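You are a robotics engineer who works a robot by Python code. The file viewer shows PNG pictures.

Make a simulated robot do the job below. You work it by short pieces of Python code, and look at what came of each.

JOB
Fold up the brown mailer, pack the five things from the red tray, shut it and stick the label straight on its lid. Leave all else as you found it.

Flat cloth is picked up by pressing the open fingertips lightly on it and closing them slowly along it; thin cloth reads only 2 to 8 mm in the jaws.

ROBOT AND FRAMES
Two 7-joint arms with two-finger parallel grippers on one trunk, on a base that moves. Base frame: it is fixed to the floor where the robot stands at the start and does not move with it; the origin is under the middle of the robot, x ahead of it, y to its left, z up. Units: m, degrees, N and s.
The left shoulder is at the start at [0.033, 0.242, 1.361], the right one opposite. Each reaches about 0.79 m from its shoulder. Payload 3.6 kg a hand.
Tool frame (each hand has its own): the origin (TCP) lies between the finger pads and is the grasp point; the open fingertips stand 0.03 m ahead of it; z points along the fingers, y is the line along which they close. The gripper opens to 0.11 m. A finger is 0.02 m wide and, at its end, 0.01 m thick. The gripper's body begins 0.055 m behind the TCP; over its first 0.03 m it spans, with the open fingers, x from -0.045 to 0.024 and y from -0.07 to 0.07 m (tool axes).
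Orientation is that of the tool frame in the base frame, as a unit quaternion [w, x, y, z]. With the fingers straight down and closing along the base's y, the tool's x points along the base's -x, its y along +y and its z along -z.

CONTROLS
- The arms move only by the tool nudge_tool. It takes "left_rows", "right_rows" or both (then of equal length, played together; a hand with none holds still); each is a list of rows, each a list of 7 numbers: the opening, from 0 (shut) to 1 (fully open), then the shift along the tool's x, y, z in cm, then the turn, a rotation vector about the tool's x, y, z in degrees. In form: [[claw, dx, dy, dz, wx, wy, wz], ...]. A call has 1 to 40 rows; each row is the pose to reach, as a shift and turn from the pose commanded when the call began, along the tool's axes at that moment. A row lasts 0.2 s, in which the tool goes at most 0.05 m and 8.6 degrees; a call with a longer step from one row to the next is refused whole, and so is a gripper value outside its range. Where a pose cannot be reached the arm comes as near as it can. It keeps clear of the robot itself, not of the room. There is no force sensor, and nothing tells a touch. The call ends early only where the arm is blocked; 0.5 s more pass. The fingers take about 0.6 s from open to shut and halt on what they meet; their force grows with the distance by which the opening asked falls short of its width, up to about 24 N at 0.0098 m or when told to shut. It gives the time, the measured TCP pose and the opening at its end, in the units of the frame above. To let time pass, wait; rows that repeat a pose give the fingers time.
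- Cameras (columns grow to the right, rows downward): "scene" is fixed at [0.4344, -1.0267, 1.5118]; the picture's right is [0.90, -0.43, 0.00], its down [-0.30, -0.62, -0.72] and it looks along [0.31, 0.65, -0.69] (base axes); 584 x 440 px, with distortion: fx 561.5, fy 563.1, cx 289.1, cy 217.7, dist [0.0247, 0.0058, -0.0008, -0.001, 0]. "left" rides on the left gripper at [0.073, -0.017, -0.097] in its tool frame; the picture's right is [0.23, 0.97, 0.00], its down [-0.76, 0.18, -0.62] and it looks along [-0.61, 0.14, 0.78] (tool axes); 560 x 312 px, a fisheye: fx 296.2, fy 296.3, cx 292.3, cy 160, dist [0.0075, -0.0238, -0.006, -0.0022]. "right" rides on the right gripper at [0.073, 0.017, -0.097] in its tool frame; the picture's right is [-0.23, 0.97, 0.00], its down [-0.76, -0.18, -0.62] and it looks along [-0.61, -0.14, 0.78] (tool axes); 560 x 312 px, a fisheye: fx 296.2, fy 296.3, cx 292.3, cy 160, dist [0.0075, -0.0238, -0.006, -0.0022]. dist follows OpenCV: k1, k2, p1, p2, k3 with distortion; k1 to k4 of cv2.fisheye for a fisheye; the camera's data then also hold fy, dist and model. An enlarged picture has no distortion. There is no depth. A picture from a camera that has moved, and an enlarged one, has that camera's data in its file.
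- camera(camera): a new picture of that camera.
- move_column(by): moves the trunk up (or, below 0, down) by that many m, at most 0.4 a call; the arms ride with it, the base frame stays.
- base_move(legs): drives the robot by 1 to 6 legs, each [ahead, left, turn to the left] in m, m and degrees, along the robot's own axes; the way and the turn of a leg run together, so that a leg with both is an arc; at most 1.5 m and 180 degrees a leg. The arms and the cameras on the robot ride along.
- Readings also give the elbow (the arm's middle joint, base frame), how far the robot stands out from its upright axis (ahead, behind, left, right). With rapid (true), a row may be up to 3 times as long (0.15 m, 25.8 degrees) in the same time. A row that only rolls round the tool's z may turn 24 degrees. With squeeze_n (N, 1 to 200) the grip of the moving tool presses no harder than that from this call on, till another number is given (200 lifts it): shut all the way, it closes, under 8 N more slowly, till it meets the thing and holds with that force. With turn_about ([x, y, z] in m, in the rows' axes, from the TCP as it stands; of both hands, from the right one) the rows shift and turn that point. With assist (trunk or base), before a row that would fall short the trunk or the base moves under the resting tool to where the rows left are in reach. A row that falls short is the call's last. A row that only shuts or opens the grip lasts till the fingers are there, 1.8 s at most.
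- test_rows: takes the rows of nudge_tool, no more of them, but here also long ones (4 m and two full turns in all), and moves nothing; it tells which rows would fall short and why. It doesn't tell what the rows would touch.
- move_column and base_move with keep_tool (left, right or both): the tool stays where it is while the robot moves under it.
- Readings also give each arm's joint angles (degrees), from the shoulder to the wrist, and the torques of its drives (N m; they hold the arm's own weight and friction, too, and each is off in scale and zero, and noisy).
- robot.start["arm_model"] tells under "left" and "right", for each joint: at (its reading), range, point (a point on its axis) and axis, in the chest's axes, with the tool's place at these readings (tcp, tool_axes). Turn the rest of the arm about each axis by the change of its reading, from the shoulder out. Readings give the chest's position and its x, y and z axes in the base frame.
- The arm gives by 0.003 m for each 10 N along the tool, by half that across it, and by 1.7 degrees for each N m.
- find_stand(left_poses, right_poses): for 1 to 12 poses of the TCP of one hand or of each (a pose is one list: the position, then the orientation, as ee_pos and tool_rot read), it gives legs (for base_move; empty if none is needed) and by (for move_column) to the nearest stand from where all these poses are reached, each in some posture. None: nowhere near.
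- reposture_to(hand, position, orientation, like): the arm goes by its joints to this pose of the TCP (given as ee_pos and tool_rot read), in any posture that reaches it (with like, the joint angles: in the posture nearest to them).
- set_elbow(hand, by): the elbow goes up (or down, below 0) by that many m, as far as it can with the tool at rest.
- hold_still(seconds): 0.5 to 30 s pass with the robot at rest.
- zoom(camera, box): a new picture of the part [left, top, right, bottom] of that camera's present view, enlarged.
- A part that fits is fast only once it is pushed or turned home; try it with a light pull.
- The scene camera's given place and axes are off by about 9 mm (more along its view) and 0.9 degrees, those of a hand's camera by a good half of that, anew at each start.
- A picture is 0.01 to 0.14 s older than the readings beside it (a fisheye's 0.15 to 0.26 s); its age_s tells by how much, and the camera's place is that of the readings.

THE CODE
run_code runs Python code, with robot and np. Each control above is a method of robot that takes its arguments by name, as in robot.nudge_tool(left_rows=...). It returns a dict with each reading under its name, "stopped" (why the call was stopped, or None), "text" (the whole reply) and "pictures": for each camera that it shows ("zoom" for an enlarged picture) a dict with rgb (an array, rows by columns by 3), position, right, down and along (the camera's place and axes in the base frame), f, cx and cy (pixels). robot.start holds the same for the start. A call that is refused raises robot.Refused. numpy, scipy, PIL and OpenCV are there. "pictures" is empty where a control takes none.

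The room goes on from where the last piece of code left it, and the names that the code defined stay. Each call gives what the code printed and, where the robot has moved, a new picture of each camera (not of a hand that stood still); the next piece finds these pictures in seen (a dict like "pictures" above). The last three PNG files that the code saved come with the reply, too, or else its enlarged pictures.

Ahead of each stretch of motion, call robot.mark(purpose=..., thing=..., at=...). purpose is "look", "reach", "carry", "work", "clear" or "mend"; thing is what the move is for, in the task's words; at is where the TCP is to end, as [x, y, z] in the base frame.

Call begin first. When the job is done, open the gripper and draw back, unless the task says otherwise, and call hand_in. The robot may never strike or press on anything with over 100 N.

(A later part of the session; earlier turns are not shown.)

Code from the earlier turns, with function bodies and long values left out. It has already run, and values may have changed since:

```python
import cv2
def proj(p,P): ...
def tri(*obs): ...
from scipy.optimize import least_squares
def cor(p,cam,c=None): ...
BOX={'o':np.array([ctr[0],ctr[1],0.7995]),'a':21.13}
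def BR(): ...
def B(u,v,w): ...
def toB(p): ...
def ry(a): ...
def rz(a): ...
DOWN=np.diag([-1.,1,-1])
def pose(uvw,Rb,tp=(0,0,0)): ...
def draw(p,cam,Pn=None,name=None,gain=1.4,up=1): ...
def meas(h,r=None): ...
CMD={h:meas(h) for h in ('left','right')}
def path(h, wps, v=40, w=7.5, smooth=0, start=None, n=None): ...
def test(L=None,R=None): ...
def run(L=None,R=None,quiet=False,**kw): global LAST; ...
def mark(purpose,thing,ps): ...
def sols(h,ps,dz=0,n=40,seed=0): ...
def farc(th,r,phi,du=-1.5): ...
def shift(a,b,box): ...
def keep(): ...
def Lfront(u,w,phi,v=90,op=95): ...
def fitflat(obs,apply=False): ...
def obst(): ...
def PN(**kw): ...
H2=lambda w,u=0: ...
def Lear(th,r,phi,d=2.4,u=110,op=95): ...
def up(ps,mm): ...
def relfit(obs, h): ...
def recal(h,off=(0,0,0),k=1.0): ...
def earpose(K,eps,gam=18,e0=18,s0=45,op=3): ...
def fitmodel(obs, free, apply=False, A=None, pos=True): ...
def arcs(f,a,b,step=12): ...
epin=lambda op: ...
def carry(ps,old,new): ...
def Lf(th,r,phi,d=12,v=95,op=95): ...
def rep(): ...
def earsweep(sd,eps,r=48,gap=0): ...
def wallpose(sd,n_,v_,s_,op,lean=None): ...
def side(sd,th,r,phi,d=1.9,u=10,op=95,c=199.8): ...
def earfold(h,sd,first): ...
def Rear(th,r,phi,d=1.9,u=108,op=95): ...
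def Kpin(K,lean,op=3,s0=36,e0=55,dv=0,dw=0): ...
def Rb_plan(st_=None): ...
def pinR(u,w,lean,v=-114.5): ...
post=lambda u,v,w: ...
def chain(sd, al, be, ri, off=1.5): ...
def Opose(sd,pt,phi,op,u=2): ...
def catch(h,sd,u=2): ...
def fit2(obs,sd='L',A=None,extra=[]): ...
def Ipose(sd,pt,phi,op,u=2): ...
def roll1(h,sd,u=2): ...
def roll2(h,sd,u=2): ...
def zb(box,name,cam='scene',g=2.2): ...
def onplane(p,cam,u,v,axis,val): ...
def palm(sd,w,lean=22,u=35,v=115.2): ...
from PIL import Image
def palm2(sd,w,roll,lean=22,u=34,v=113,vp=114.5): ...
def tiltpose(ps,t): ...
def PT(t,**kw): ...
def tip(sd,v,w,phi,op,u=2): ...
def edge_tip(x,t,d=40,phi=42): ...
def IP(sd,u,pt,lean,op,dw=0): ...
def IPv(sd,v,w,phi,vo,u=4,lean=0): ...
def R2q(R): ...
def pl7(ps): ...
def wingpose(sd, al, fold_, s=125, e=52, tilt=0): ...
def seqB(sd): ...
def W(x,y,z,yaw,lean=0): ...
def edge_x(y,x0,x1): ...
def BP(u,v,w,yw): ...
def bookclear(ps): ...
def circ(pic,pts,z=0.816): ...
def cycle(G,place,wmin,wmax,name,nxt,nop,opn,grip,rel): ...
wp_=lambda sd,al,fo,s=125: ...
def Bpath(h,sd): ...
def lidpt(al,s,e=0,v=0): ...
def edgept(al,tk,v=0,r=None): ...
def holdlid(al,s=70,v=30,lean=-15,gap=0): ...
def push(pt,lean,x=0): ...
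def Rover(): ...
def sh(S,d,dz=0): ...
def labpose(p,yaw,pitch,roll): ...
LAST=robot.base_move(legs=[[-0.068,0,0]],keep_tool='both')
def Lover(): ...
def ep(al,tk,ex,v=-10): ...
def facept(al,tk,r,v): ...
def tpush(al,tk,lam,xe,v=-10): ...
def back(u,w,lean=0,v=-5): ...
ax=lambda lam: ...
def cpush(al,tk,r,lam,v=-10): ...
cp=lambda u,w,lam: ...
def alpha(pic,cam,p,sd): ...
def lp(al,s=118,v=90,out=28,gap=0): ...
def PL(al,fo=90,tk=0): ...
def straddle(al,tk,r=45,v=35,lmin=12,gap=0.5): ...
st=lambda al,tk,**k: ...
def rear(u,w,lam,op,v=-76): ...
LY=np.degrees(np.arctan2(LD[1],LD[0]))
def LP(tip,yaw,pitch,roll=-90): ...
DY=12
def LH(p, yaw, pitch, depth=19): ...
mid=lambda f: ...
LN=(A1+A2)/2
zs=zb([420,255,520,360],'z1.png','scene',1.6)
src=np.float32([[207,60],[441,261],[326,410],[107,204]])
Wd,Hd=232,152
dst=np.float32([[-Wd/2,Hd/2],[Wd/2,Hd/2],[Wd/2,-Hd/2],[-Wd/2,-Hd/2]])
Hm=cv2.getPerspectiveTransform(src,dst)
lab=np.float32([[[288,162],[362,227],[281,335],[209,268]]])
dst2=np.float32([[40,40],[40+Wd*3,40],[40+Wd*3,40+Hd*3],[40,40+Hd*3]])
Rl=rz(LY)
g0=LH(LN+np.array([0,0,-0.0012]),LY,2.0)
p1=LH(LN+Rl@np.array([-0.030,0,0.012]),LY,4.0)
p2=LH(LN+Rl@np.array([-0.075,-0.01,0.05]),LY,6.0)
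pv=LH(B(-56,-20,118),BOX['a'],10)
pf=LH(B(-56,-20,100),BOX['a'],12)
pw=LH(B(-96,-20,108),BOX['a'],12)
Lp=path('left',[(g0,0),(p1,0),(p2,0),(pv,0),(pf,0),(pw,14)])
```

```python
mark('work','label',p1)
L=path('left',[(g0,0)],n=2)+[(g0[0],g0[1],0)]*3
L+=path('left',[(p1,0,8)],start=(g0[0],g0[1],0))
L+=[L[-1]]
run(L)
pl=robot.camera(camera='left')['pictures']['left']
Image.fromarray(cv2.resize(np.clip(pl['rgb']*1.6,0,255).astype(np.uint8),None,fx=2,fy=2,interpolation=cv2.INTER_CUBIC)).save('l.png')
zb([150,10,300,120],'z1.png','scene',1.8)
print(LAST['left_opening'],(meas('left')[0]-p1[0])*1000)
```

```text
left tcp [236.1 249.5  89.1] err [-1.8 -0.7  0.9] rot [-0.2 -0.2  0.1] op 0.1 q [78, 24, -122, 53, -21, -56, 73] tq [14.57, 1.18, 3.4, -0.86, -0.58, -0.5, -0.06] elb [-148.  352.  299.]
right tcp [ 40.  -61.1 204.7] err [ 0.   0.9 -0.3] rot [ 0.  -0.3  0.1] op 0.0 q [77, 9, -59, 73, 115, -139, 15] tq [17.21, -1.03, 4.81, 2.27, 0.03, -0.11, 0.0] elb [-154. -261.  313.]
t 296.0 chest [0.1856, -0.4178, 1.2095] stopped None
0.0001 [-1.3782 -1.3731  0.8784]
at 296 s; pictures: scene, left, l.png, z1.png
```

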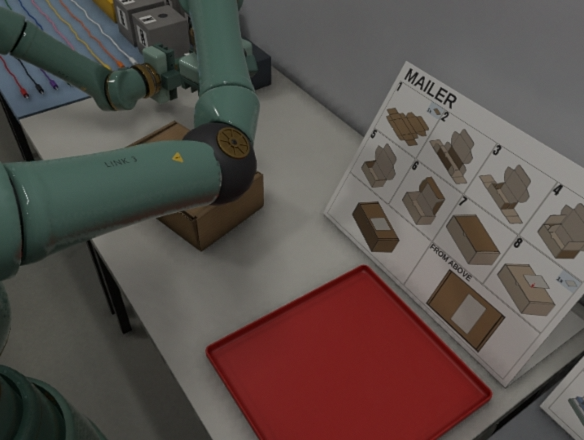

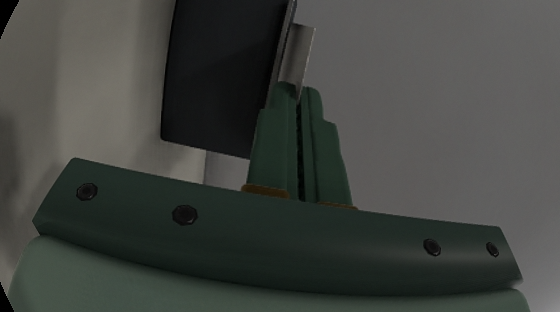

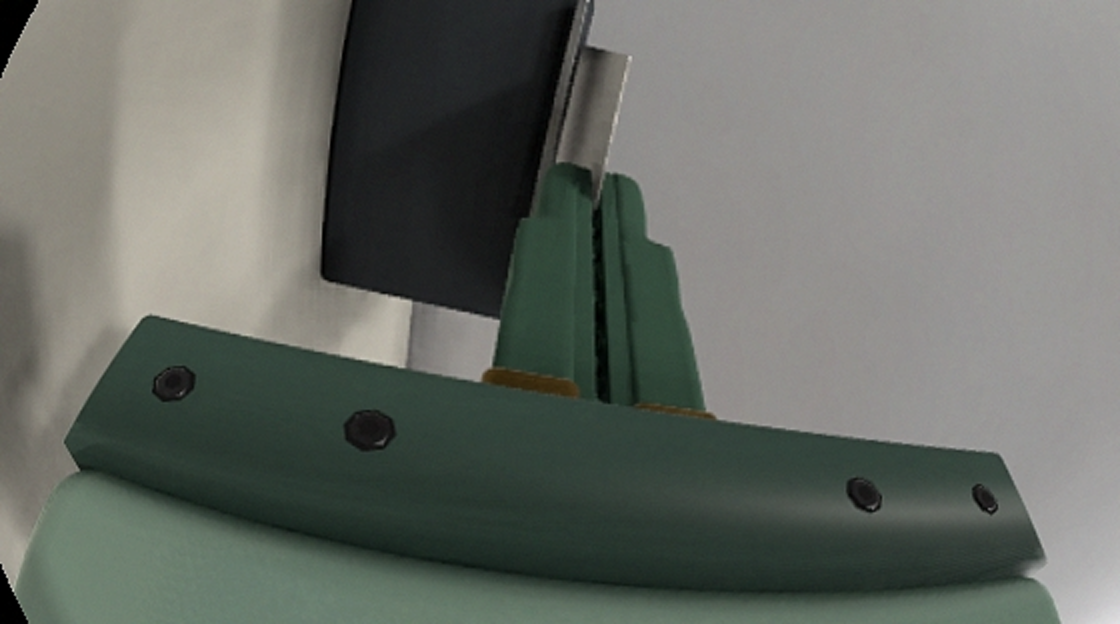

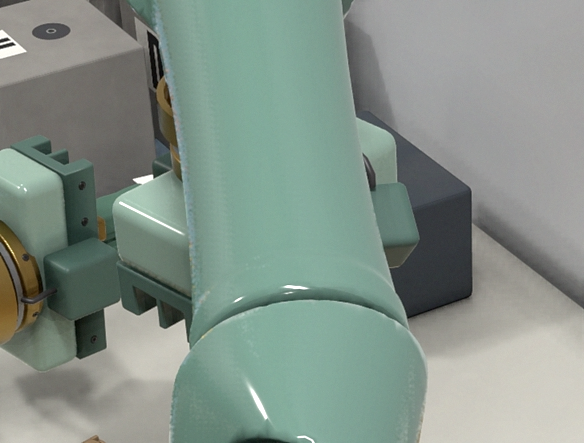

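```python
zl=zb([230,0,370,120],'z1.png','left',2.2)
ph,Rh=meas('left')
c=cor(pl,'left')
# predicted rigid label
def labpts(ps=None,depth=19,Ln=116,Wd=77):
    p,R=meas('left') if ps is None else ps
    Rl=R@(rz(DY)@ry(-90)@rz(-90)@DOWN).T
    o=p+R[:,2]*0.03-Rl[:,0]*depth/1000
    return np.array([o+Rl@np.array(x)/1000 for x in ((0,Wd/2,0),(Ln,Wd/2,0),(Ln,-Wd/2,0),(0,-Wd/2,0))]),Rl,o
q,Rl_,o_=labpts()
print(proj(c,q),proj(cor(zl,'left'),q))
im=np.clip(255*(zl['rgb']/255.*2.2)**0.85,0,255).astype(np.uint8)
cv2.polylines(im,[np.round(proj(cor(zl,'left'),q)*16).astype(np.int32)],True,(0,255,255),1,cv2.LINE_AA,4)
Image.fromarray(im).save('z2.png')
```

```text
[[312.6125  27.4896]
 [296.0693  23.0681]
 [275.153  114.6772]
 [273.0165 192.3868]] [[324.4848 171.1573]
 [261.9966 152.7061]
 [186.7998 510.983 ]
 [179.4497 786.4881]]
at 296 s; pictures: z1.png, z2.png
```

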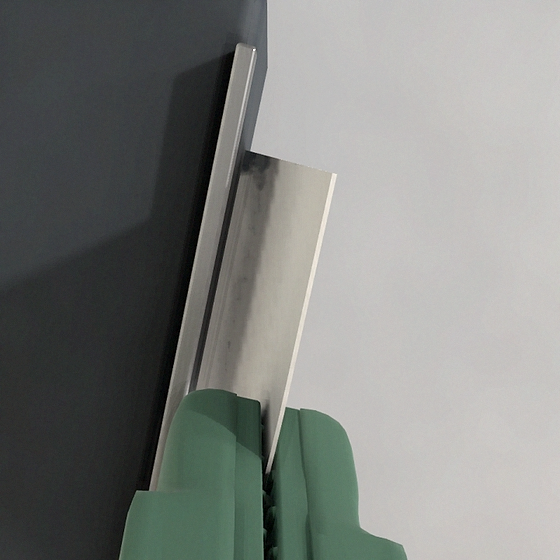

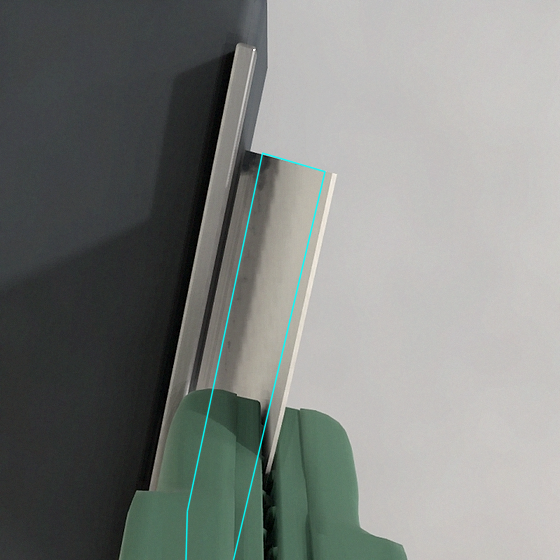

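```python
p2=LH(LN+Rl@np.array([-0.075,-0.005,0.048]),LY,5.0)
p3=LH(LN+Rl@np.array([-0.115,-0.075,0.075]),LY+3,6.0)
L=path('left',[(p2,0,20),(p3,0,30)],smooth=0.8);L+=[L[-1]]
test(L)
mark('carry','label',p3)
run(L)
pl=robot.camera(camera='left')['pictures']['left']
zl=zb([200,0,380,140],'z1.png','left',2.0)
q,Rl_,o_=labpts()
im=np.clip(255*(zl['rgb']/255.*2.0)**0.85,0,255).astype(np.uint8)
cv2.polylines(im,[np.round(proj(cor(zl,'left'),q)*16).astype(np.int32)],True,(0,255,255),1,cv2.LINE_AA,4)
Image.fromarray(im).save('z1.png')
zb([120,20,290,140],'z2.png','scene',1.8)
```

```text
every row is in reach
left tcp [135.1 196.5 151.9] err [-2.4 -0.9  0.3] rot [ 0.1  0.2 -0.1] op 0.1 q [82, 36, -114, 96, 2, -84, 54] tq [12.69, 1.23, 5.28, 1.69, -1.07, -0.38, -0.06] elb [-165.  409.  329.]
right tcp [ 40.3 -60.8 204.4] err [ 0.3  1.2 -0.6] rot [ 0.  -0.3  0.1] op 0.0 q [77, 9, -59, 73, 115, -139, 15] tq [17.13, -0.77, 4.79, 2.55, 0.05, -0.13, 0.03] elb [-156. -260.  318.]
t 297.7 chest [0.1855, -0.4159, 1.2107] stopped None
at 298 s; pictures: scene, left, z1.png, z2.png
```

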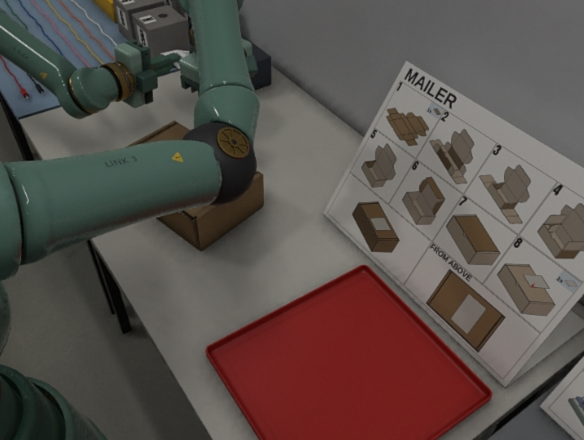

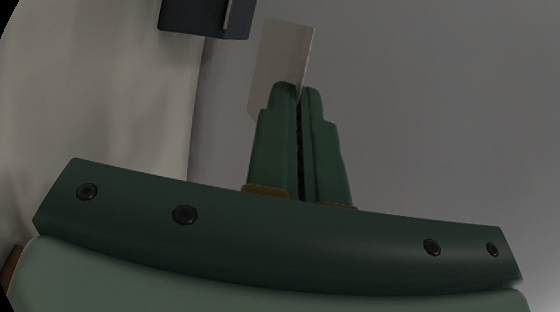

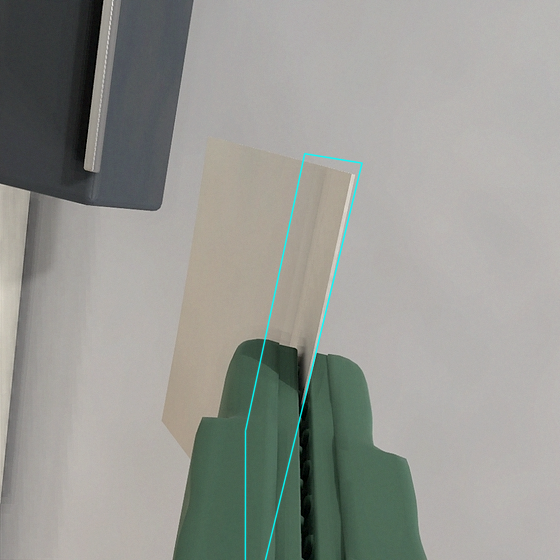

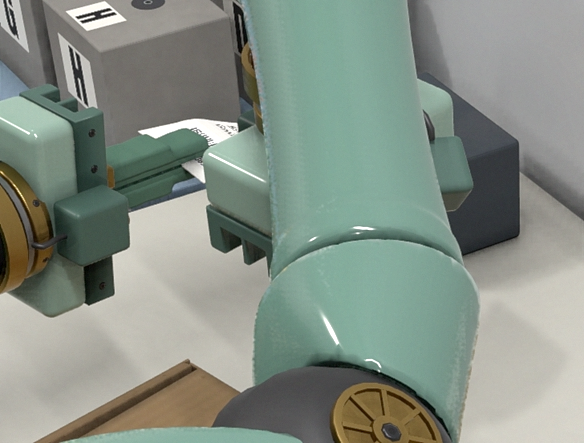

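```python
cz=cor(zl,'left')
def labmodel(x,Rl,o,Ln=116,Wd=77):
    dx,dy,dz,yw,dr=x
    def pt(s,t):
        # cantilever droop beyond s0
        s0=20;ss=np.linspace(0,s,60);th=np.radians(dr)*(1-(1-np.clip((ss-s0)/(Ln-s0),0,1))**3)
        X=np.trapezoid(np.cos(th),ss) if s>0 else 0;Z=-np.trapezoid(np.sin(th),ss) if s>0 else 0
        return o+Rl@(rz(yw)@np.array([X,t,Z])+[dx,dy,dz])/1000
    return pt
obs=[((0,38.5),(353,174)),((116,38.5),(208,138)),((116,-38.5),(161,421))]
def res(x):
    pt=labmodel(x,Rl_,o_)
    return np.concatenate([proj(cz,pt(*a))[0]-b for a,b in obs]+[[x[2]*2,x[0]*0.3,x[1]*0.3]])
s=least_squares(res,[0,0,0,0,10]);print(s.x.round(2),s.fun.round(1))
pt=labmodel(s.x,Rl_,o_)
print([ (Rl_.T@(pt(a,0)-o_)*1000).round(1) for a in (0,40,80,116)])
LX=s.x
pr=robot.camera(camera='right')['pictures']['right']
zr=zb([200,0,480,230],'z1.png','right',1.4)
draw(zr,'right',{k:v for k,v in PL(-1,90,85).items() if k in ('lid','front')},'z2.png',1.4)
print(PL(-1,90,85).keys()); print(PL(-1,90,85)['lid'] if 'lid' in PL(-1,90,85) else '')
```

```text
[ 3.13 -1.57 -0.31 -0.29 20.  ] [ 0.2  0.  -0.2 -0.1  0.3  0.2 -0.6  0.9 -0.5]
[array([ 3.1, -1.6, -0.3]), array([43. , -1.8, -2.2]), array([ 81.5,  -2. , -12.9]), array([115.4,  -2.1, -25.1])]
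dict_keys(['base', 'F', 'eFL', 'eFR', 'K', 'eKL', 'eKR', 'lid', 'tuck', 'wL', 'wR', 'L', 'L1', 'L2', 'R', 'R1', 'R2', 'disp', 'label', 'sheet'])
[[  78.0193  107.5      78.8983]
 [ -70.958   107.5      76.2979]
 [ -70.958  -107.5      76.2979]
 [  78.0193 -107.5      78.8983]]
at 298 s; pictures: z1.png, z2.png
```

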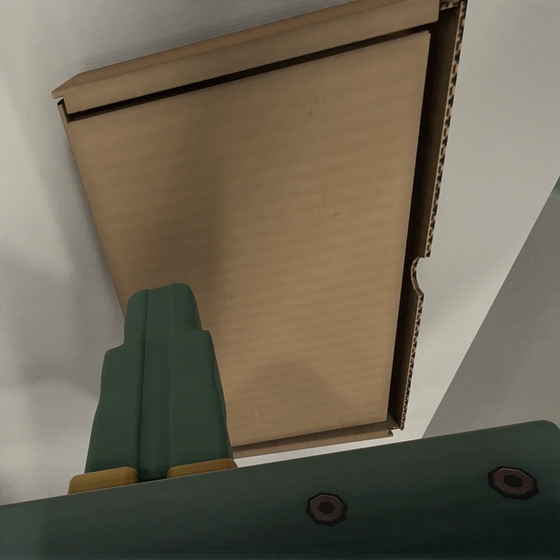

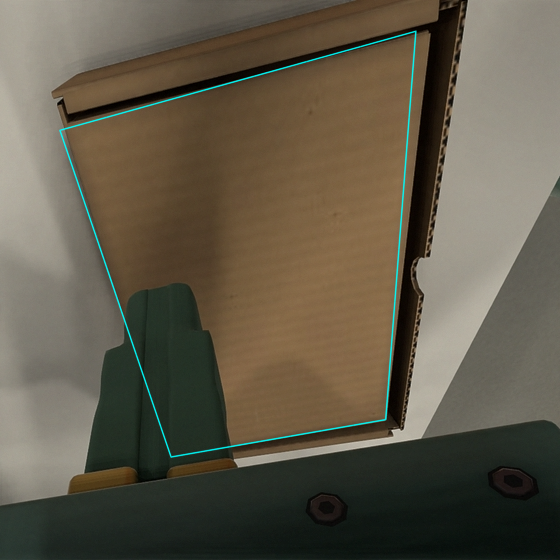

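```python
def topview(pic,cam,w=78,ur=(-110,110),vr=(-130,130),s=3.5,g=1.4,name=None,grid=True):
    c=cor(pic,cam)
    us=np.arange(ur[1],ur[0],-1/s);vs=np.arange(vr[1],vr[0],-1/s)
    U,V=np.meshgrid(us,vs,indexing='ij')
    Wv=w(U,V) if callable(w) else np.full_like(U,w,dtype=float)
    P=BOX['o']+(np.stack([U,V,Wv],-1).reshape(-1,3)/1000)@BR().T
    uv=proj(c,P).reshape(U.shape+(2,)).astype(np.float32)
    im=cv2.remap(np.clip(255*(pic['rgb']/255.*g)**0.85,0,255).astype(np.uint8),uv[...,0],uv[...,1],cv2.INTER_CUBIC)
    raw=im.copy()
    if grid:
        for u in range(-100,101,20):
            y=int(round((ur[1]-u)*s));cv2.line(im,(0,y),(12,y),(0,255,255),1);cv2.putText(im,str(u),(14,y+4),0,0.4,(0,255,255),1)
        for v in range(-120,121,20):
            x=int(round((vr[1]-v)*s));cv2.line(im,(x,0),(x,12),(0,255,255),1);cv2.putText(im,str(v),(x-10,24),0,0.4,(0,255,255),1)
    if name: Image.fromarray(im).save(name)
    return raw,us,vs
raw,us,vs=topview(zr,'right',78,name='z1.png')
for nm,uv in (('FL',(387,420)),('FR',(429,32)),('BR',(68,122)),('Lside',(235,446)),('Bside',(122,310))):
    print(nm,onplane(zr,'right',*uv,2,78).round(1))
```

```text
FL [-71.5 106.8  78. ]
FR [ -75.5 -106.1   78. ]
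BR [  73.5 -109.4   78. ]
Lside [ 31.5 108.3  78. ]
Bside [ 77.5 -14.9  78. ]
at 298 s; pictures: z1.png
```

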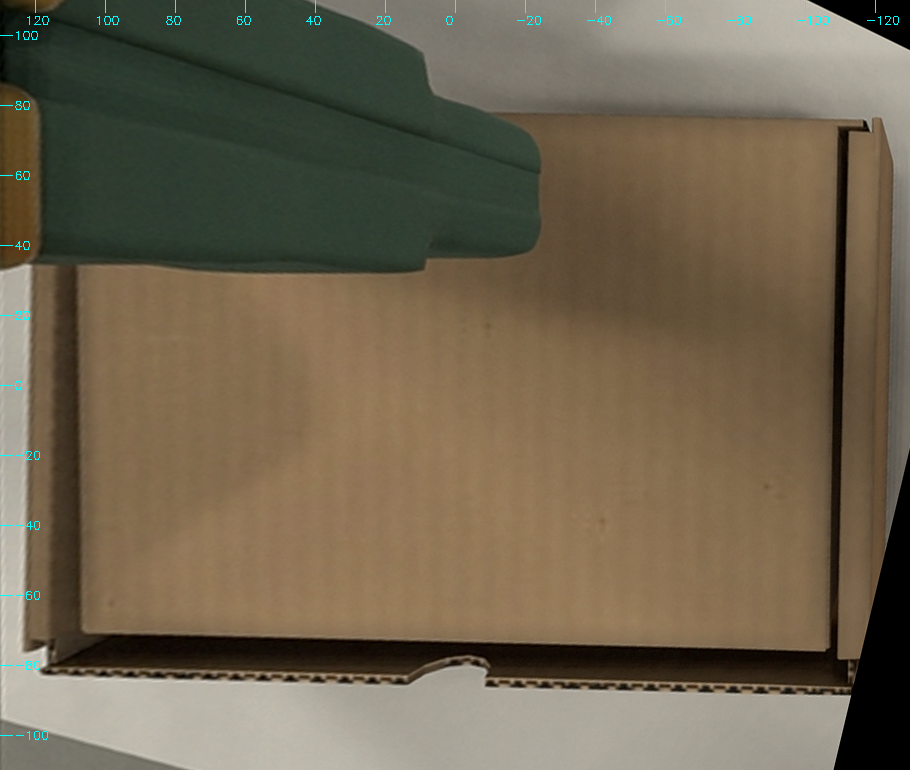

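```python
BOX['o']=B(-2,-0.3,0);BOX['a']-=1.25
def LT(u,v,w,pitch,dyaw=0):
    yaw=BOX['a']+dyaw-LX[3]
    return LH(B(u,v,w)-rz(yaw)@ry(pitch)@np.array([LX[0],LX[1],LX[2]])/1000,yaw,pitch)
hv=LT(-50,-20,124,6)
via=LT(-25,30,146,6,-2)
L=path('left',[(via,0,38),(hv,0,22)],smooth=1.2);L+=[L[-1]]
test(L)
print(len(L))
# later poses
lo=LT(-54,-20,97,8);wd=LT(-90,-20,104,8)
test(path('left',[(via,0,38),(hv,0,22),(lo,0),(wd,8)]))
for Rb in (rz(90)@DOWN,DOWN,rz(180)@DOWN):
    test(None,path('right',[(pose((45,-20,130),Rb,(0,0,30)),0),(pose((45,-20,76),Rb,(0,0,30)),0),(pose((-48,-20,76),Rb,(0,0,30)),0)]))
print([j['range'] for j in robot.start['arm_model']['right']['joints']] if 'joints' in robot.start['arm_model']['right'] else robot.start['arm_model']['right'].keys())
```

```text
every row is in reach
11
every row is in reach
every row is in reach
every row is in reach
every row is in reach
dict_keys(['at', 'range', 'point', 'axis', 'slides', 'tcp', 'tool_axes'])
at 298 s; pictures: scene
```

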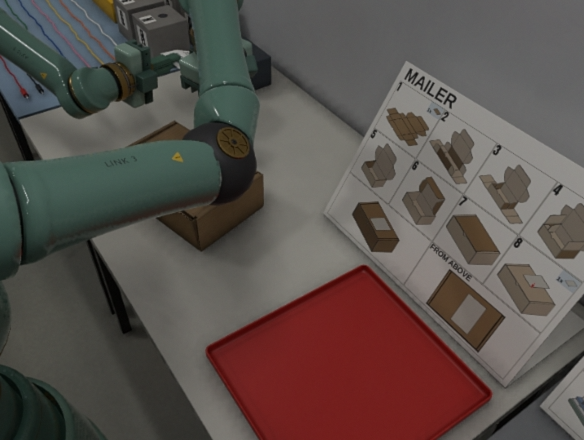

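```python
mark('carry','label',hv)
run(L)
pl=robot.camera(camera='left')['pictures']['left']
zl=zb([200,0,380,140],'z1.png','left',2.0)
q,Rl_,o_=labpts();pt=labmodel(LX,Rl_,o_)
def outline(pt): return np.array([pt(s,38.5) for s in np.linspace(0,116,10)]+[pt(s,-38.5) for s in np.linspace(116,0,10)])
def ov(z,cam,pts,name,g=1.6):
    im=np.clip(255*(z['rgb']/255.*g)**0.85,0,255).astype(np.uint8)
    cv2.polylines(im,[np.round(proj(cor(z,cam),pts)*16).astype(np.int32)],True,(0,255,255),1,cv2.LINE_AA,4);Image.fromarray(im).save(name)
ov(zl,'left',outline(pt),'z1.png',2.0)
zr=zb([200,0,480,230],'z2.png','right',1.2)
ov(zr,'right',outline(pt),'z3.png',1.2)
print([toB(pt(*a)).round(1) for a in ((0,38.5),(0,-38.5),(116,38.5),(116,-38.5))])
```

```text
left tcp [-63.4 -21.9 129.1] err [-0.1  2.9  3.4] rot [ 0.2 -0.1 -0.1] op 0.1 q [48, 2, -94, 96, 12, -142, 56] tq [8.59, -3.66, 3.11, 5.09, -0.92, -0.37, -0.15] elb [-228.  227.  172.]
right tcp [ 43.5 -59.8 204.7] err [ 0.1  0.9 -0.3] rot [ 0.  -0.3  0.1] op 0.0 q [77, 9, -59, 73, 115, -139, 15] tq [16.56, -0.67, 4.94, 2.14, 0.07, -0.1, -0.02] elb [-149. -263.  318.]
t 300.2 chest [0.1855, -0.4162, 1.2104] stopped None
[array([-50. ,  21.4, 127.6]), array([-50.1, -55.6, 127.3]), array([59.1, 21.3, 91.5]), array([ 59. , -55.7,  91.2])]
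at 300 s; pictures: scene, left, z1.png, z2.png, z3.png
```

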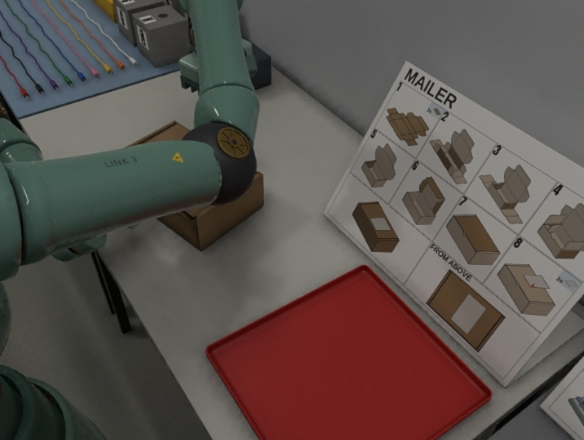

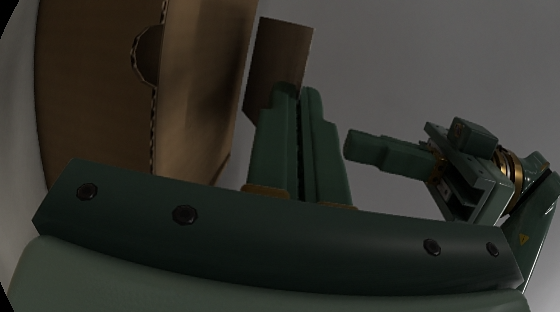

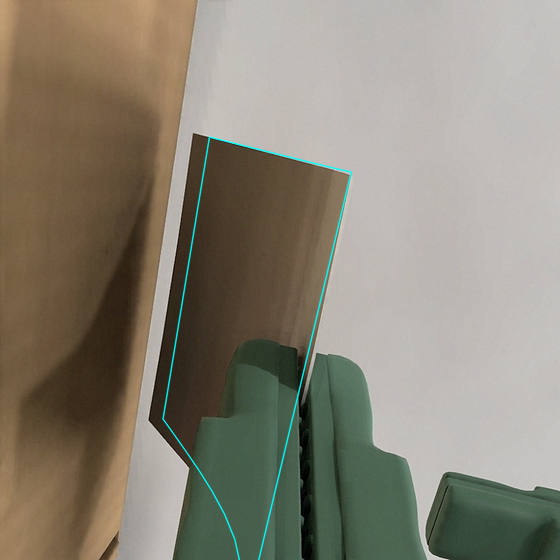

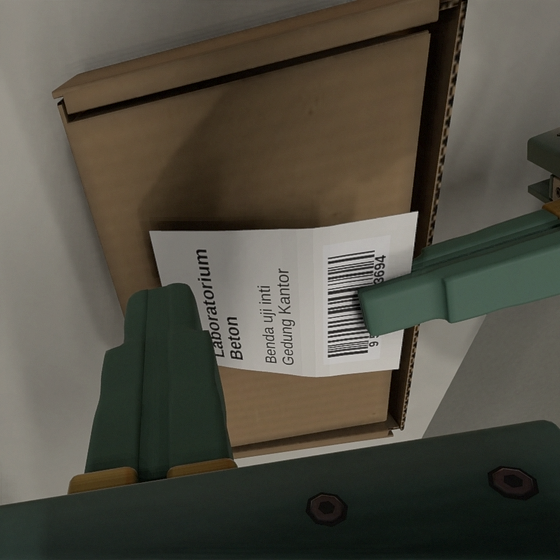

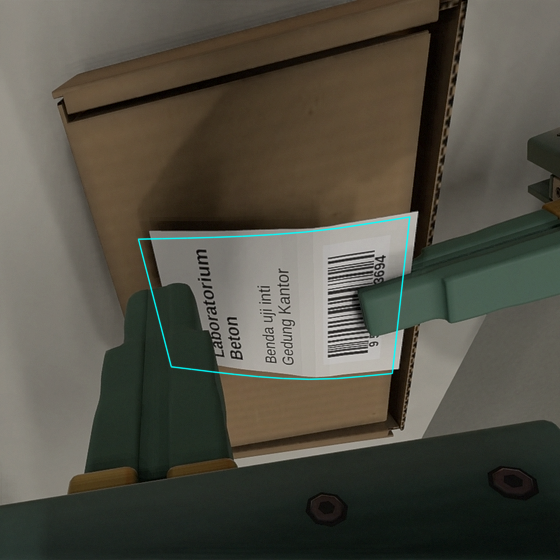

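```python
a=onplane(zr,'right',419,211,2,127.3);b=onplane(zr,'right',399,369,2,127.6);c_=onplane(zr,'right',149,231,2,88);d_=onplane(zr,'right',161,284,2,88)
print(a.round(1),b.round(1),c_.round(1),d_.round(1))
print('near edge',np.degrees(np.arctan2(-(b-a)[0],(b-a)[1])),'side',np.degrees(np.arctan2((c_-a)[1],(c_-a)[0])),'far',np.degrees(np.arctan2(-(d_-c_)[0],(d_-c_)[1])))
FL,FR,BRr=[onplane(zr,'right',*uv,2,78) for uv in ((387,420),(429,32),(68,122))]
print(FL.round(1),FR.round(1),BRr.round(1),'lid front',np.degrees(np.arctan2(-(FL-FR)[0],(FL-FR)[1])),'lid side',np.degrees(np.arctan2((BRr-FR)[1],(BRr-FR)[0])))
cl=cor(zl,'left');cr=cor(zr,'right')
X,e=tri((cl,149,420),(cr,149,231));print('far right',toB(X).round(1),e)
X,e=tri((cl,353,174),(cr,399,369));print('near left',toB(X).round(1),e)
raw,us,vs=topview(zr,'right',127.5,name='z1.png',g=1.2)
```

```text
[-53.5 -57.  127.3] [-53.2  19.6 127.6] [ 53.4 -57.   88. ] [ 53.8 -28.8  88. ]
near edge -0.25903921104062005 side 0.015861765133195236 far -0.8222509981349705
[-71.9 105.5  78. ] [ -71.3 -107.5   78. ] [  77.8 -107.6   78. ] lid front 0.1687090377484232 lid side -0.02567994453307261
far right [ 53.8 -56.1  87.8] [0.0008, 0.0008]
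near left [-53.5  20.6 127.4] [0.0007, 0.0007]
at 300 s; pictures: z1.png
```

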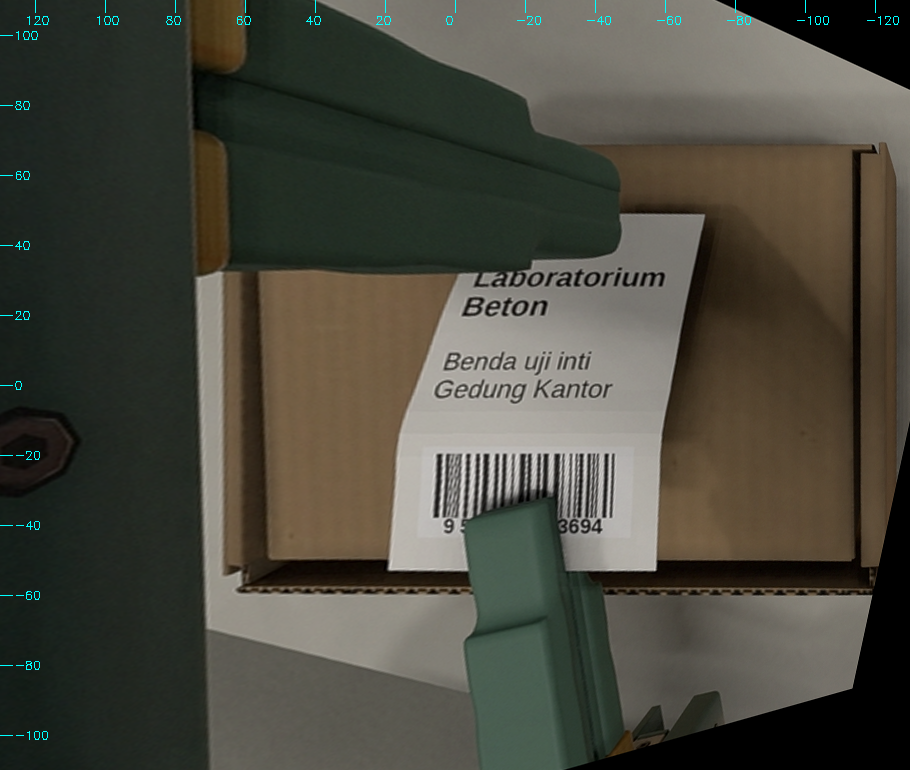

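```python
recal('left')
s1=LT(-44.5,-18.5,119,7.5,0.15);s2=LT(-48.3,-18.5,100.5,12,0.15)
L=path('left',[(s1,0,5),(s2,0,6)],smooth=0.5);L+=[L[-1]]
RB=rz(90)@DOWN
def RT(u,v,w): return pose((u,v,w),RB,(0,0,30))
R=path('right',[(RT(45,-20,135),0),(RT(45,-20,106),0)],smooth=0.8,n=len(L)-1);R+=[R[-1]]
test(L,R);print(len(L))
mark('carry','label',s2)
run(L,R)
zl=zb([130,0,380,190],'z1.png','left',2.0)
zr=zb([170,0,520,260],'z2.png','right',1.2)
raw,us,vs=topview(zr,'right',78,name='z3.png',g=1.2)
```

```text
every row is in reach
6
left tcp [-62.4 -23.1 100.3] err [-1.   0.2 -3.3] rot [-0.1 -0.2 -0.2] op 0.1 q [47, 1, -94, 93, 14, -138, 55] tq [7.9, -4.45, 3.56, 5.06, -1.03, -0.47, -0.16] elb [-233.  225.  166.]
right tcp [ 45.4 -16.9 137.9] err [0.4 3.1 1.9] rot [0.  0.  0.3] op 0.0 q [71, 1, -59, 64, 98, -129, 5] tq [16.2, -1.71, 4.3, 3.27, 0.0, -0.07, 0.04] elb [-158. -221.  283.]
t 301.6 chest [0.1855, -0.4163, 1.2104] stopped None
at 302 s; pictures: scene, right, left, z1.png, z2.png, z3.png
```

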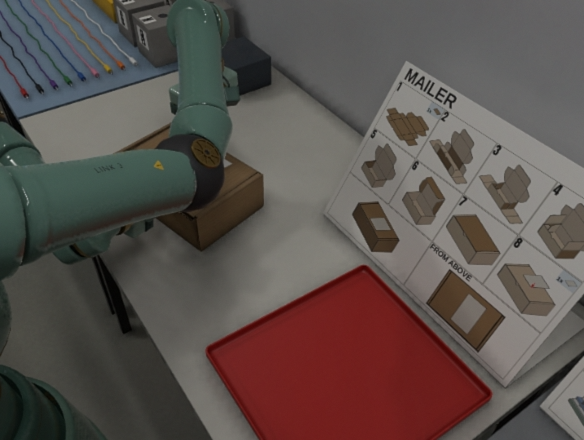

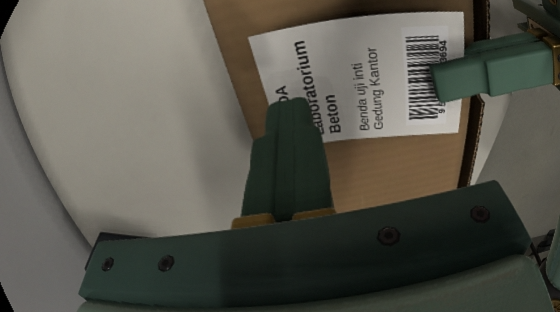

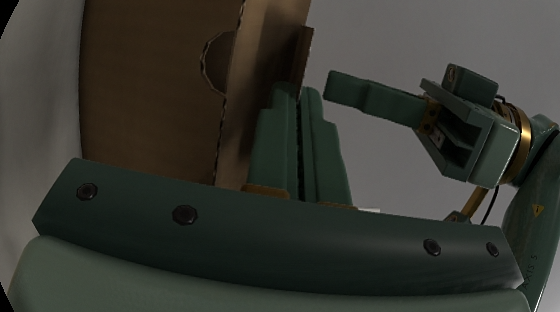

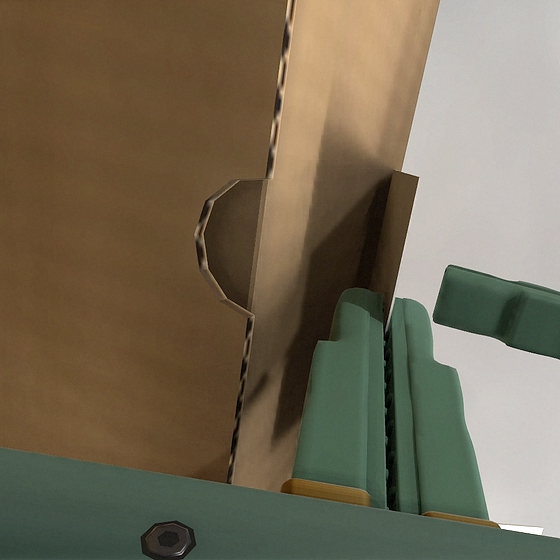

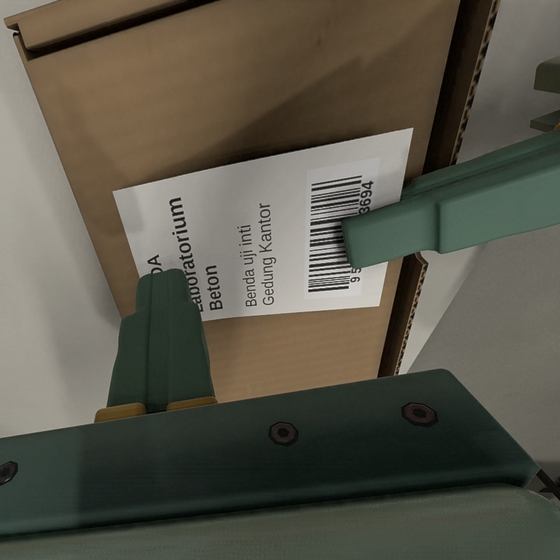

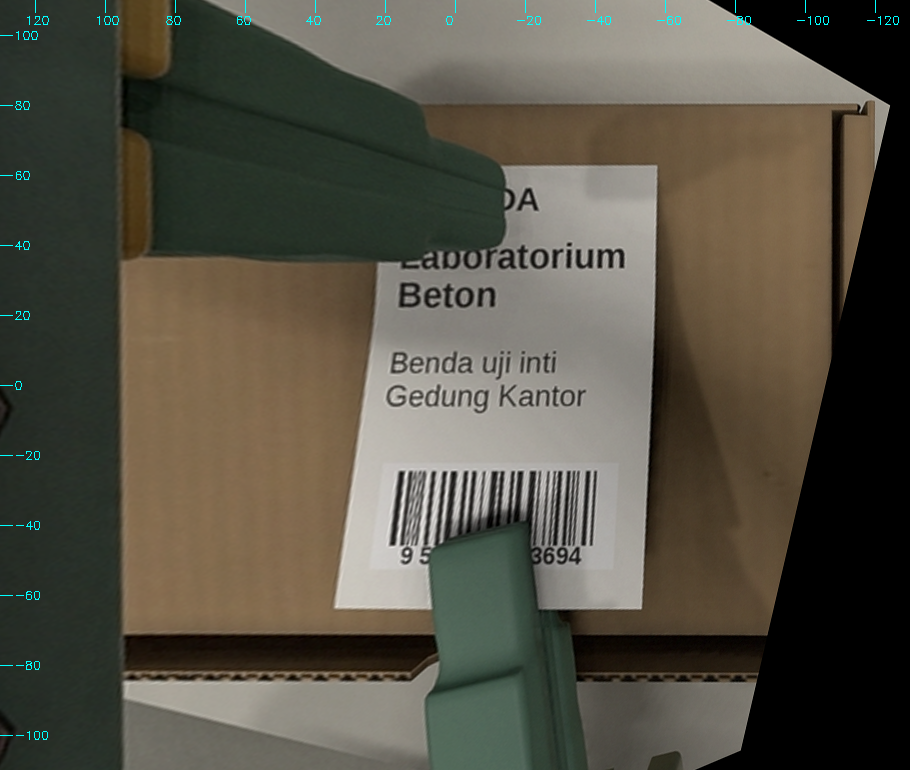

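```python
pin=RT(48,-20,75.5)
R=path('right',[(RT(48,-20,86),0,14),(pin,0,5)]);R+=[R[-1]]
mark('work','label',pin)
run(None,R)
zl=zb([230,0,400,140],'z1.png','left',2.0)
zr=zb([170,0,540,260],'z2.png','right',1.2)
```

```text
left tcp [-62.2 -23.2 100.7] err [-0.8  0.1 -2.9] rot [ 0.  -0.3 -0.2] op 0.1 q [47, 1, -94, 93, 14, -138, 55] tq [7.3, -4.45, 3.28, 5.82, -1.14, -0.73, -0.14] elb [-233.  225.  166.]
right tcp [ 47.8 -19.1 110.7] err [-0.2  0.9  5.2] rot [0.  0.  0.3] op 0.0 q [69, 0, -59, 60, 92, -123, -1] tq [13.31, -1.52, 2.41, 1.75, -0.21, -0.06, 0.02] elb [-166. -213.  276.]
t 302.6 chest [0.1831, -0.4176, 1.2109] stopped None
at 303 s; pictures: scene, right, z1.png, z2.png
```

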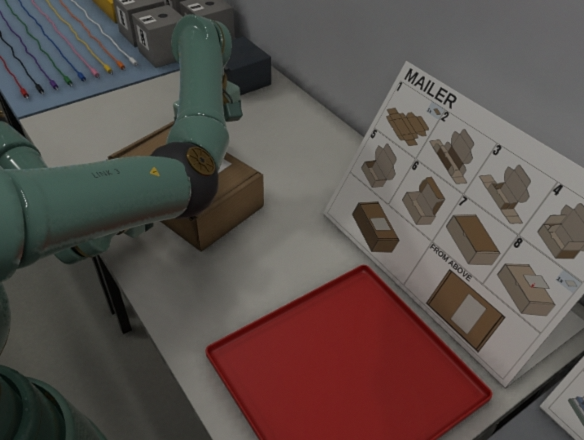

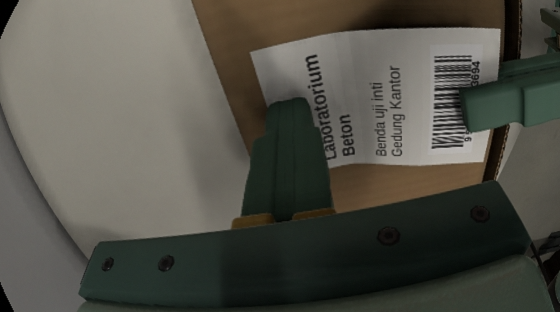

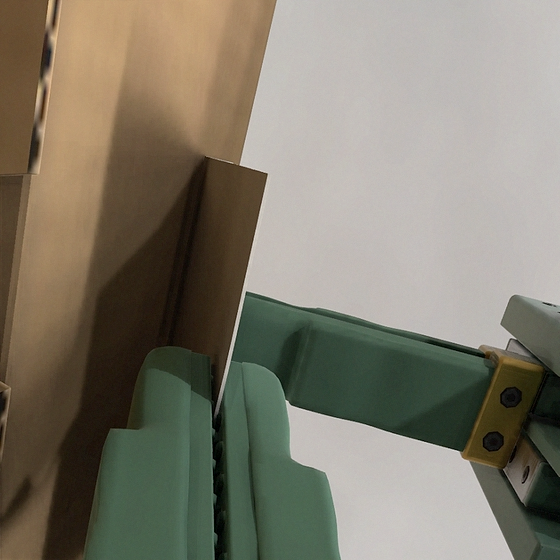

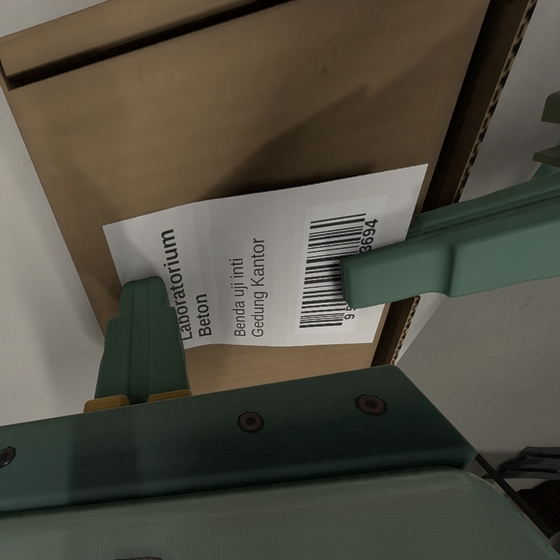

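```python
o1=LT(-49,-18.5,106,12,0.15)
Rh=o1[1];o2=(o1[0]-Rh[:,2]*0.022,Rh);o3=(o1[0]-Rh[:,2]*0.042+np.array([0,0,0.006]),Rh)
L=path('left',[(o1,8)],n=2)+[(o1[0],o1[1],8)]
L+=path('left',[(o2,8,11),(o3,10,14)],start=L[-1]);L+=[L[-1]]
test(L)
mark('clear','label',o3)
run(L)
zl=zb([170,0,400,170],'z1.png','left',2.0)
zr=zb([170,0,540,260],'z2.png','right',1.2)
raw,us,vs=topview(zr,'right',79,name='z3.png',g=1.2)
```

```text
every row is in reach
left tcp [-103.8  -33.6  122.2] err [-1.6 -1.3 -1.5] rot [-0.1 -0.2 -0.2] op 8.4 q [42, 0, -92, 99, 14, -147, 54] tq [6.98, -5.27, 2.75, 5.25, -1.15, -0.45, -0.09] elb [-257.  215.  149.]
right tcp [ 47.9 -19.  110.7] err [-0.1  1.   5.2] rot [ 0.1 -0.1  0.3] op 0.0 q [69, 0, -59, 60, 92, -123, -1] tq [13.06, -1.42, 2.29, 1.81, -0.04, 0.07, -0.02] elb [-162. -213.  274.]
t 304.5 chest [0.184, -0.418, 1.2091] stopped None
at 305 s; pictures: scene, left, z1.png, z2.png, z3.png
```

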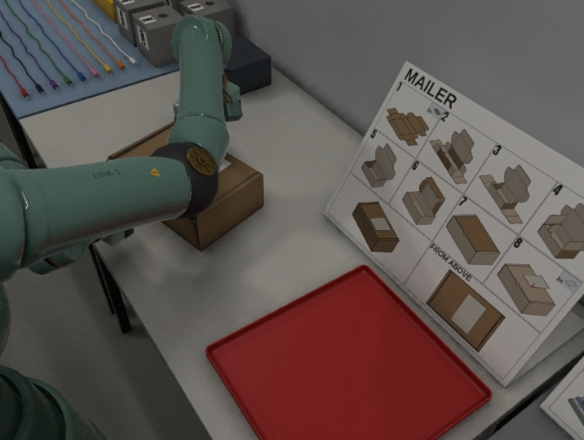

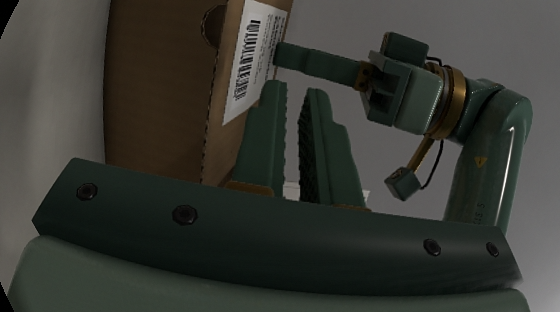

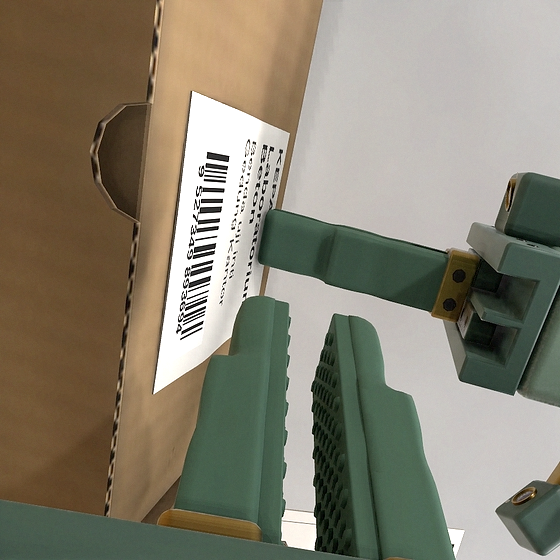

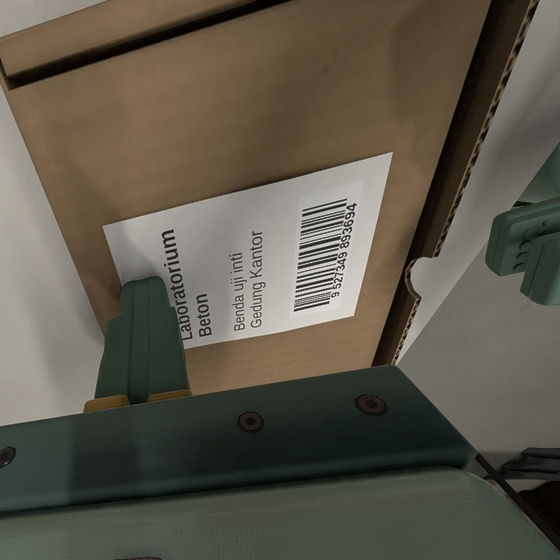

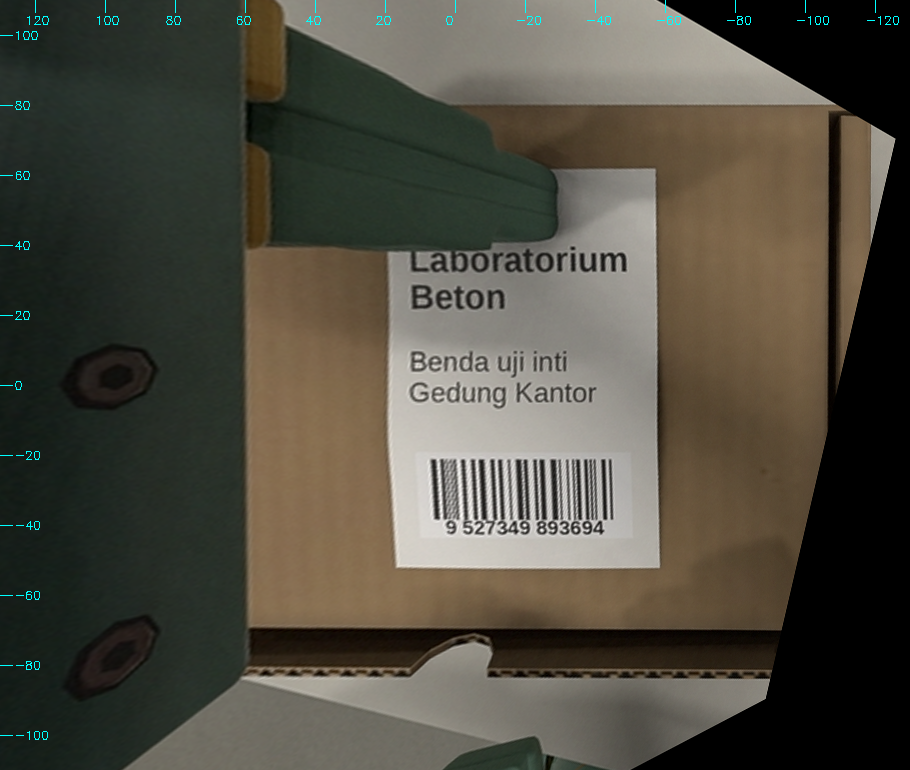

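```python
Rk=BR()@rz(-2)@ry(16)@ry(-90)@rz(-90)@DOWN
LK=(B(-135,75,165),Rk)
L=path('left',[((B(-118,0,140),CMD['left'][1]),30,25),(LK,80,25)],smooth=1)
def wl(u): return 77.0-(48-u)*0.028
R=path('right',[(RT(40,-20,wl(40)),0,8),(RT(-44,-20,wl(-44)),0,10)]);R+=[R[-1]]
test(L,R);print(len(L),len(R))
```

```text
left hand would fall short: row 2, 3, 4, 5, 6, 7, 8, 9, 10, 11 (row 2: the arm would meet the robot's body; short by 0.024 m and 2.0 degrees; the last pose is in reach with the trunk moved by 0.1 m; with assist the robot looks for a place from which the rows are in reach)
5 11
at 305 s; pictures: scene
```

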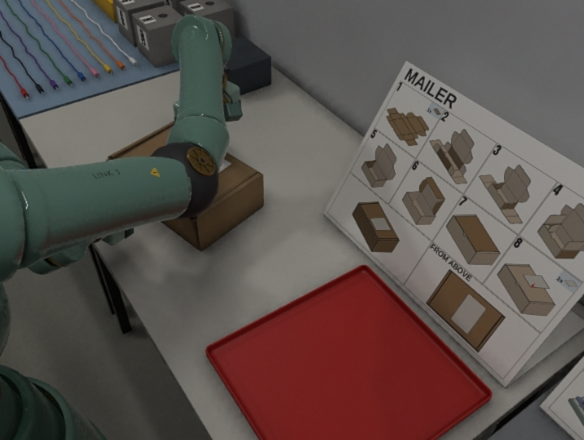

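```python
for (u,v,w,yw,pt_) in ((-100,110,165,-10,18),(-85,130,170,-18,20),(-105,90,160,-12,20),(-70,150,175,-25,22)):
    Rk=BR()@rz(yw)@ry(pt_)@ry(-90)@rz(-90)@DOWN
    LK=(B(u,v,w),Rk)
    L=path('left',[(LK,80,25)])
    print((u,v,w,yw,pt_));test(L,R)
```

```text
(-100, 110, 165, -10, 18)
left hand would fall short: row 2, 3, 4, 5, 6, 7, 8, 9, 10, 11 (row 2: the arm would meet the robot's body; short by 0.02 m and 3.0 degrees; another posture of the arm reaches the last pose; with assist the robot looks for a place from which the rows are in reach)
(-85, 130, 170, -18, 20)
left hand would fall short: row 2, 3, 4, 5, 6, 7, 8, 9, 10, 11 (row 2: the arm would meet the robot's body; short by 0.017 m and 3.0 degrees; another posture of the arm reaches the last pose; with assist the robot looks for a place from which the rows are in reach)
(-105, 90, 160, -12, 20)
left hand would fall short: row 2, 3, 4, 5, 6, 7, 8, 9, 10, 11 (row 2: the arm would meet the robot's body; short by 0.019 m and 4.0 degrees; another posture of the arm reaches the last pose; with assist the robot looks for a place from which the rows are in reach)
(-70, 150, 175, -25, 22)
every row is in reach
at 305 s; pictures: scene
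```

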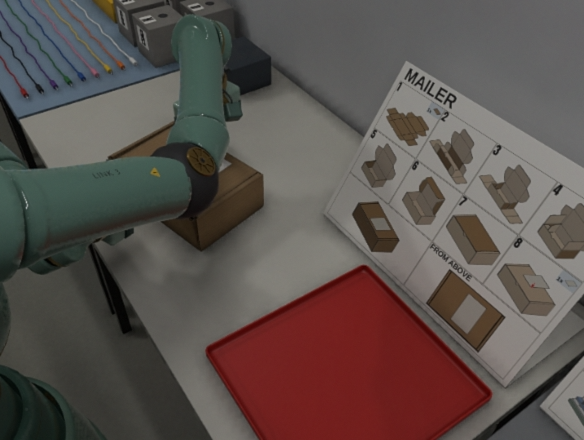

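```python
def LO(u,v,w,yw,pt_): return (B(u,v,w),BR()@rz(yw)@ry(pt_)@ry(-90)@rz(-90)@DOWN)
LK=LO(-62,195,190,-28,24)
L=path('left',[(LO(-92,45,146,6,15),12,36),(LO(-78,115,165,-10,19),40,36),(LK,100,30)],smooth=1)
R0=[(CMD['right'][0],CMD['right'][1],0)]
R=R0+path('right',[(RT(40,-20,wl(40)),0,5),(RT(-44,-20,wl(-44)),0,10)]);R+=[R[-1]]
t=test(L,R);print(len(L),len(R))
if 'every row' in t['text']:
    mark('work','label',RT(-44,-20,wl(-44)))
    run(L,R)
    zl=zb([170,20,420,220],'z1.png','left',1.6)
    zr=zb([20,0,400,260],'z2.png','right',1.2)
    raw,us,vs=topview(zr,'right',79,name='z3.png',g=1.2)
```

```text
left hand would fall short: row 3, 4, 5, 6, 7, 8, 9, 10, 11, 12, 13 (row 3: the arm would meet the robot's body; short by 0.032 m and 5.0 degrees; another posture of the arm reaches the last pose; with assist the robot looks for a place from which the rows are in reach)
8 13
at 305 s; pictures: scene
```

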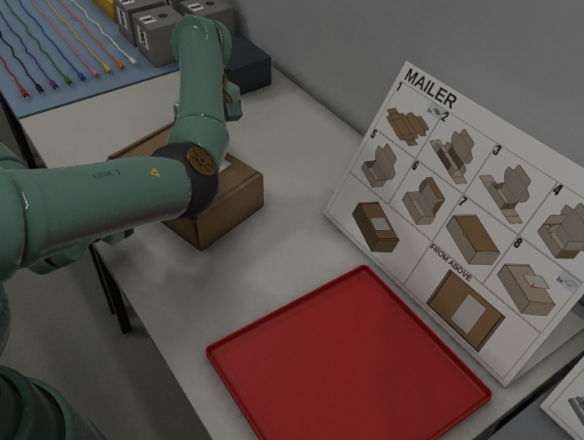

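```python
for K in ((-62,195,190,-35,24),(-70,170,180,-32,22),(-55,190,185,-30,22)):
    LK=LO(*K)
    L=path('left',[(LK,100,30)])
    print(K,len(L));t=test(L,R)
```

```text
(-62, 195, 190, -35, 24) 9
every row is in reach
(-70, 170, 180, -32, 22) 8
every row is in reach
(-55, 190, 185, -30, 22) 8
every row is in reach
at 305 s; pictures: scene
```

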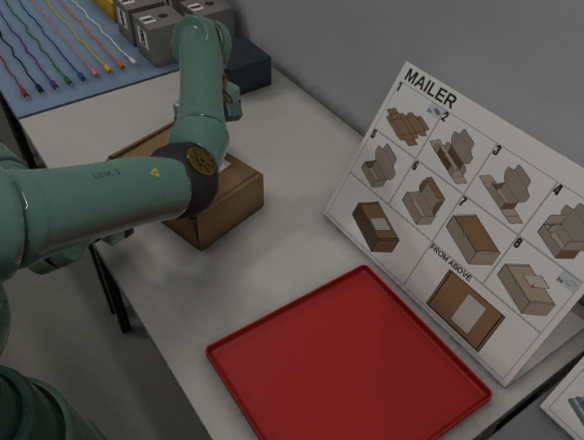

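```python
LK=LO(-62,195,190,-35,24)
L=path('left',[(LK,100,30)])
mark('work','label',RT(-44,-20,wl(-44)))
run(L,R)
zl=zb([170,20,420,220],'z1.png','left',1.6)
zr=zb([20,0,400,260],'z2.png','right',1.2)
raw,us,vs=topview(zr,'right',79,name='z3.png',g=1.2)
```

```text
left tcp [-62.7 193.1 189. ] err [-0.7 -1.9 -1. ] rot [ 0.1  0.1 -0.1] op 100.6 q [53, 74, -76, 139, 8, -39, -8] tq [5.21, 5.48, 4.92, 3.97, -0.63, 0.22, -0.12] elb [-339.  541.  337.]
right tcp [-40.9 -20.1 110.6] err [ 3.1 -0.1  6.2] rot [ 0.2 -0.9 -0.1] op 0.0 q [63, 10, -65, 90, 102, -132, 24] tq [6.77, -0.26, -0.01, 1.32, 1.3, 0.35, 0.04] elb [-185. -270.  242.]
t 307.9 chest [0.1845, -0.4169, 1.2115] stopped None
at 308 s; pictures: scene, right, left, z1.png, z2.png, z3.png
```

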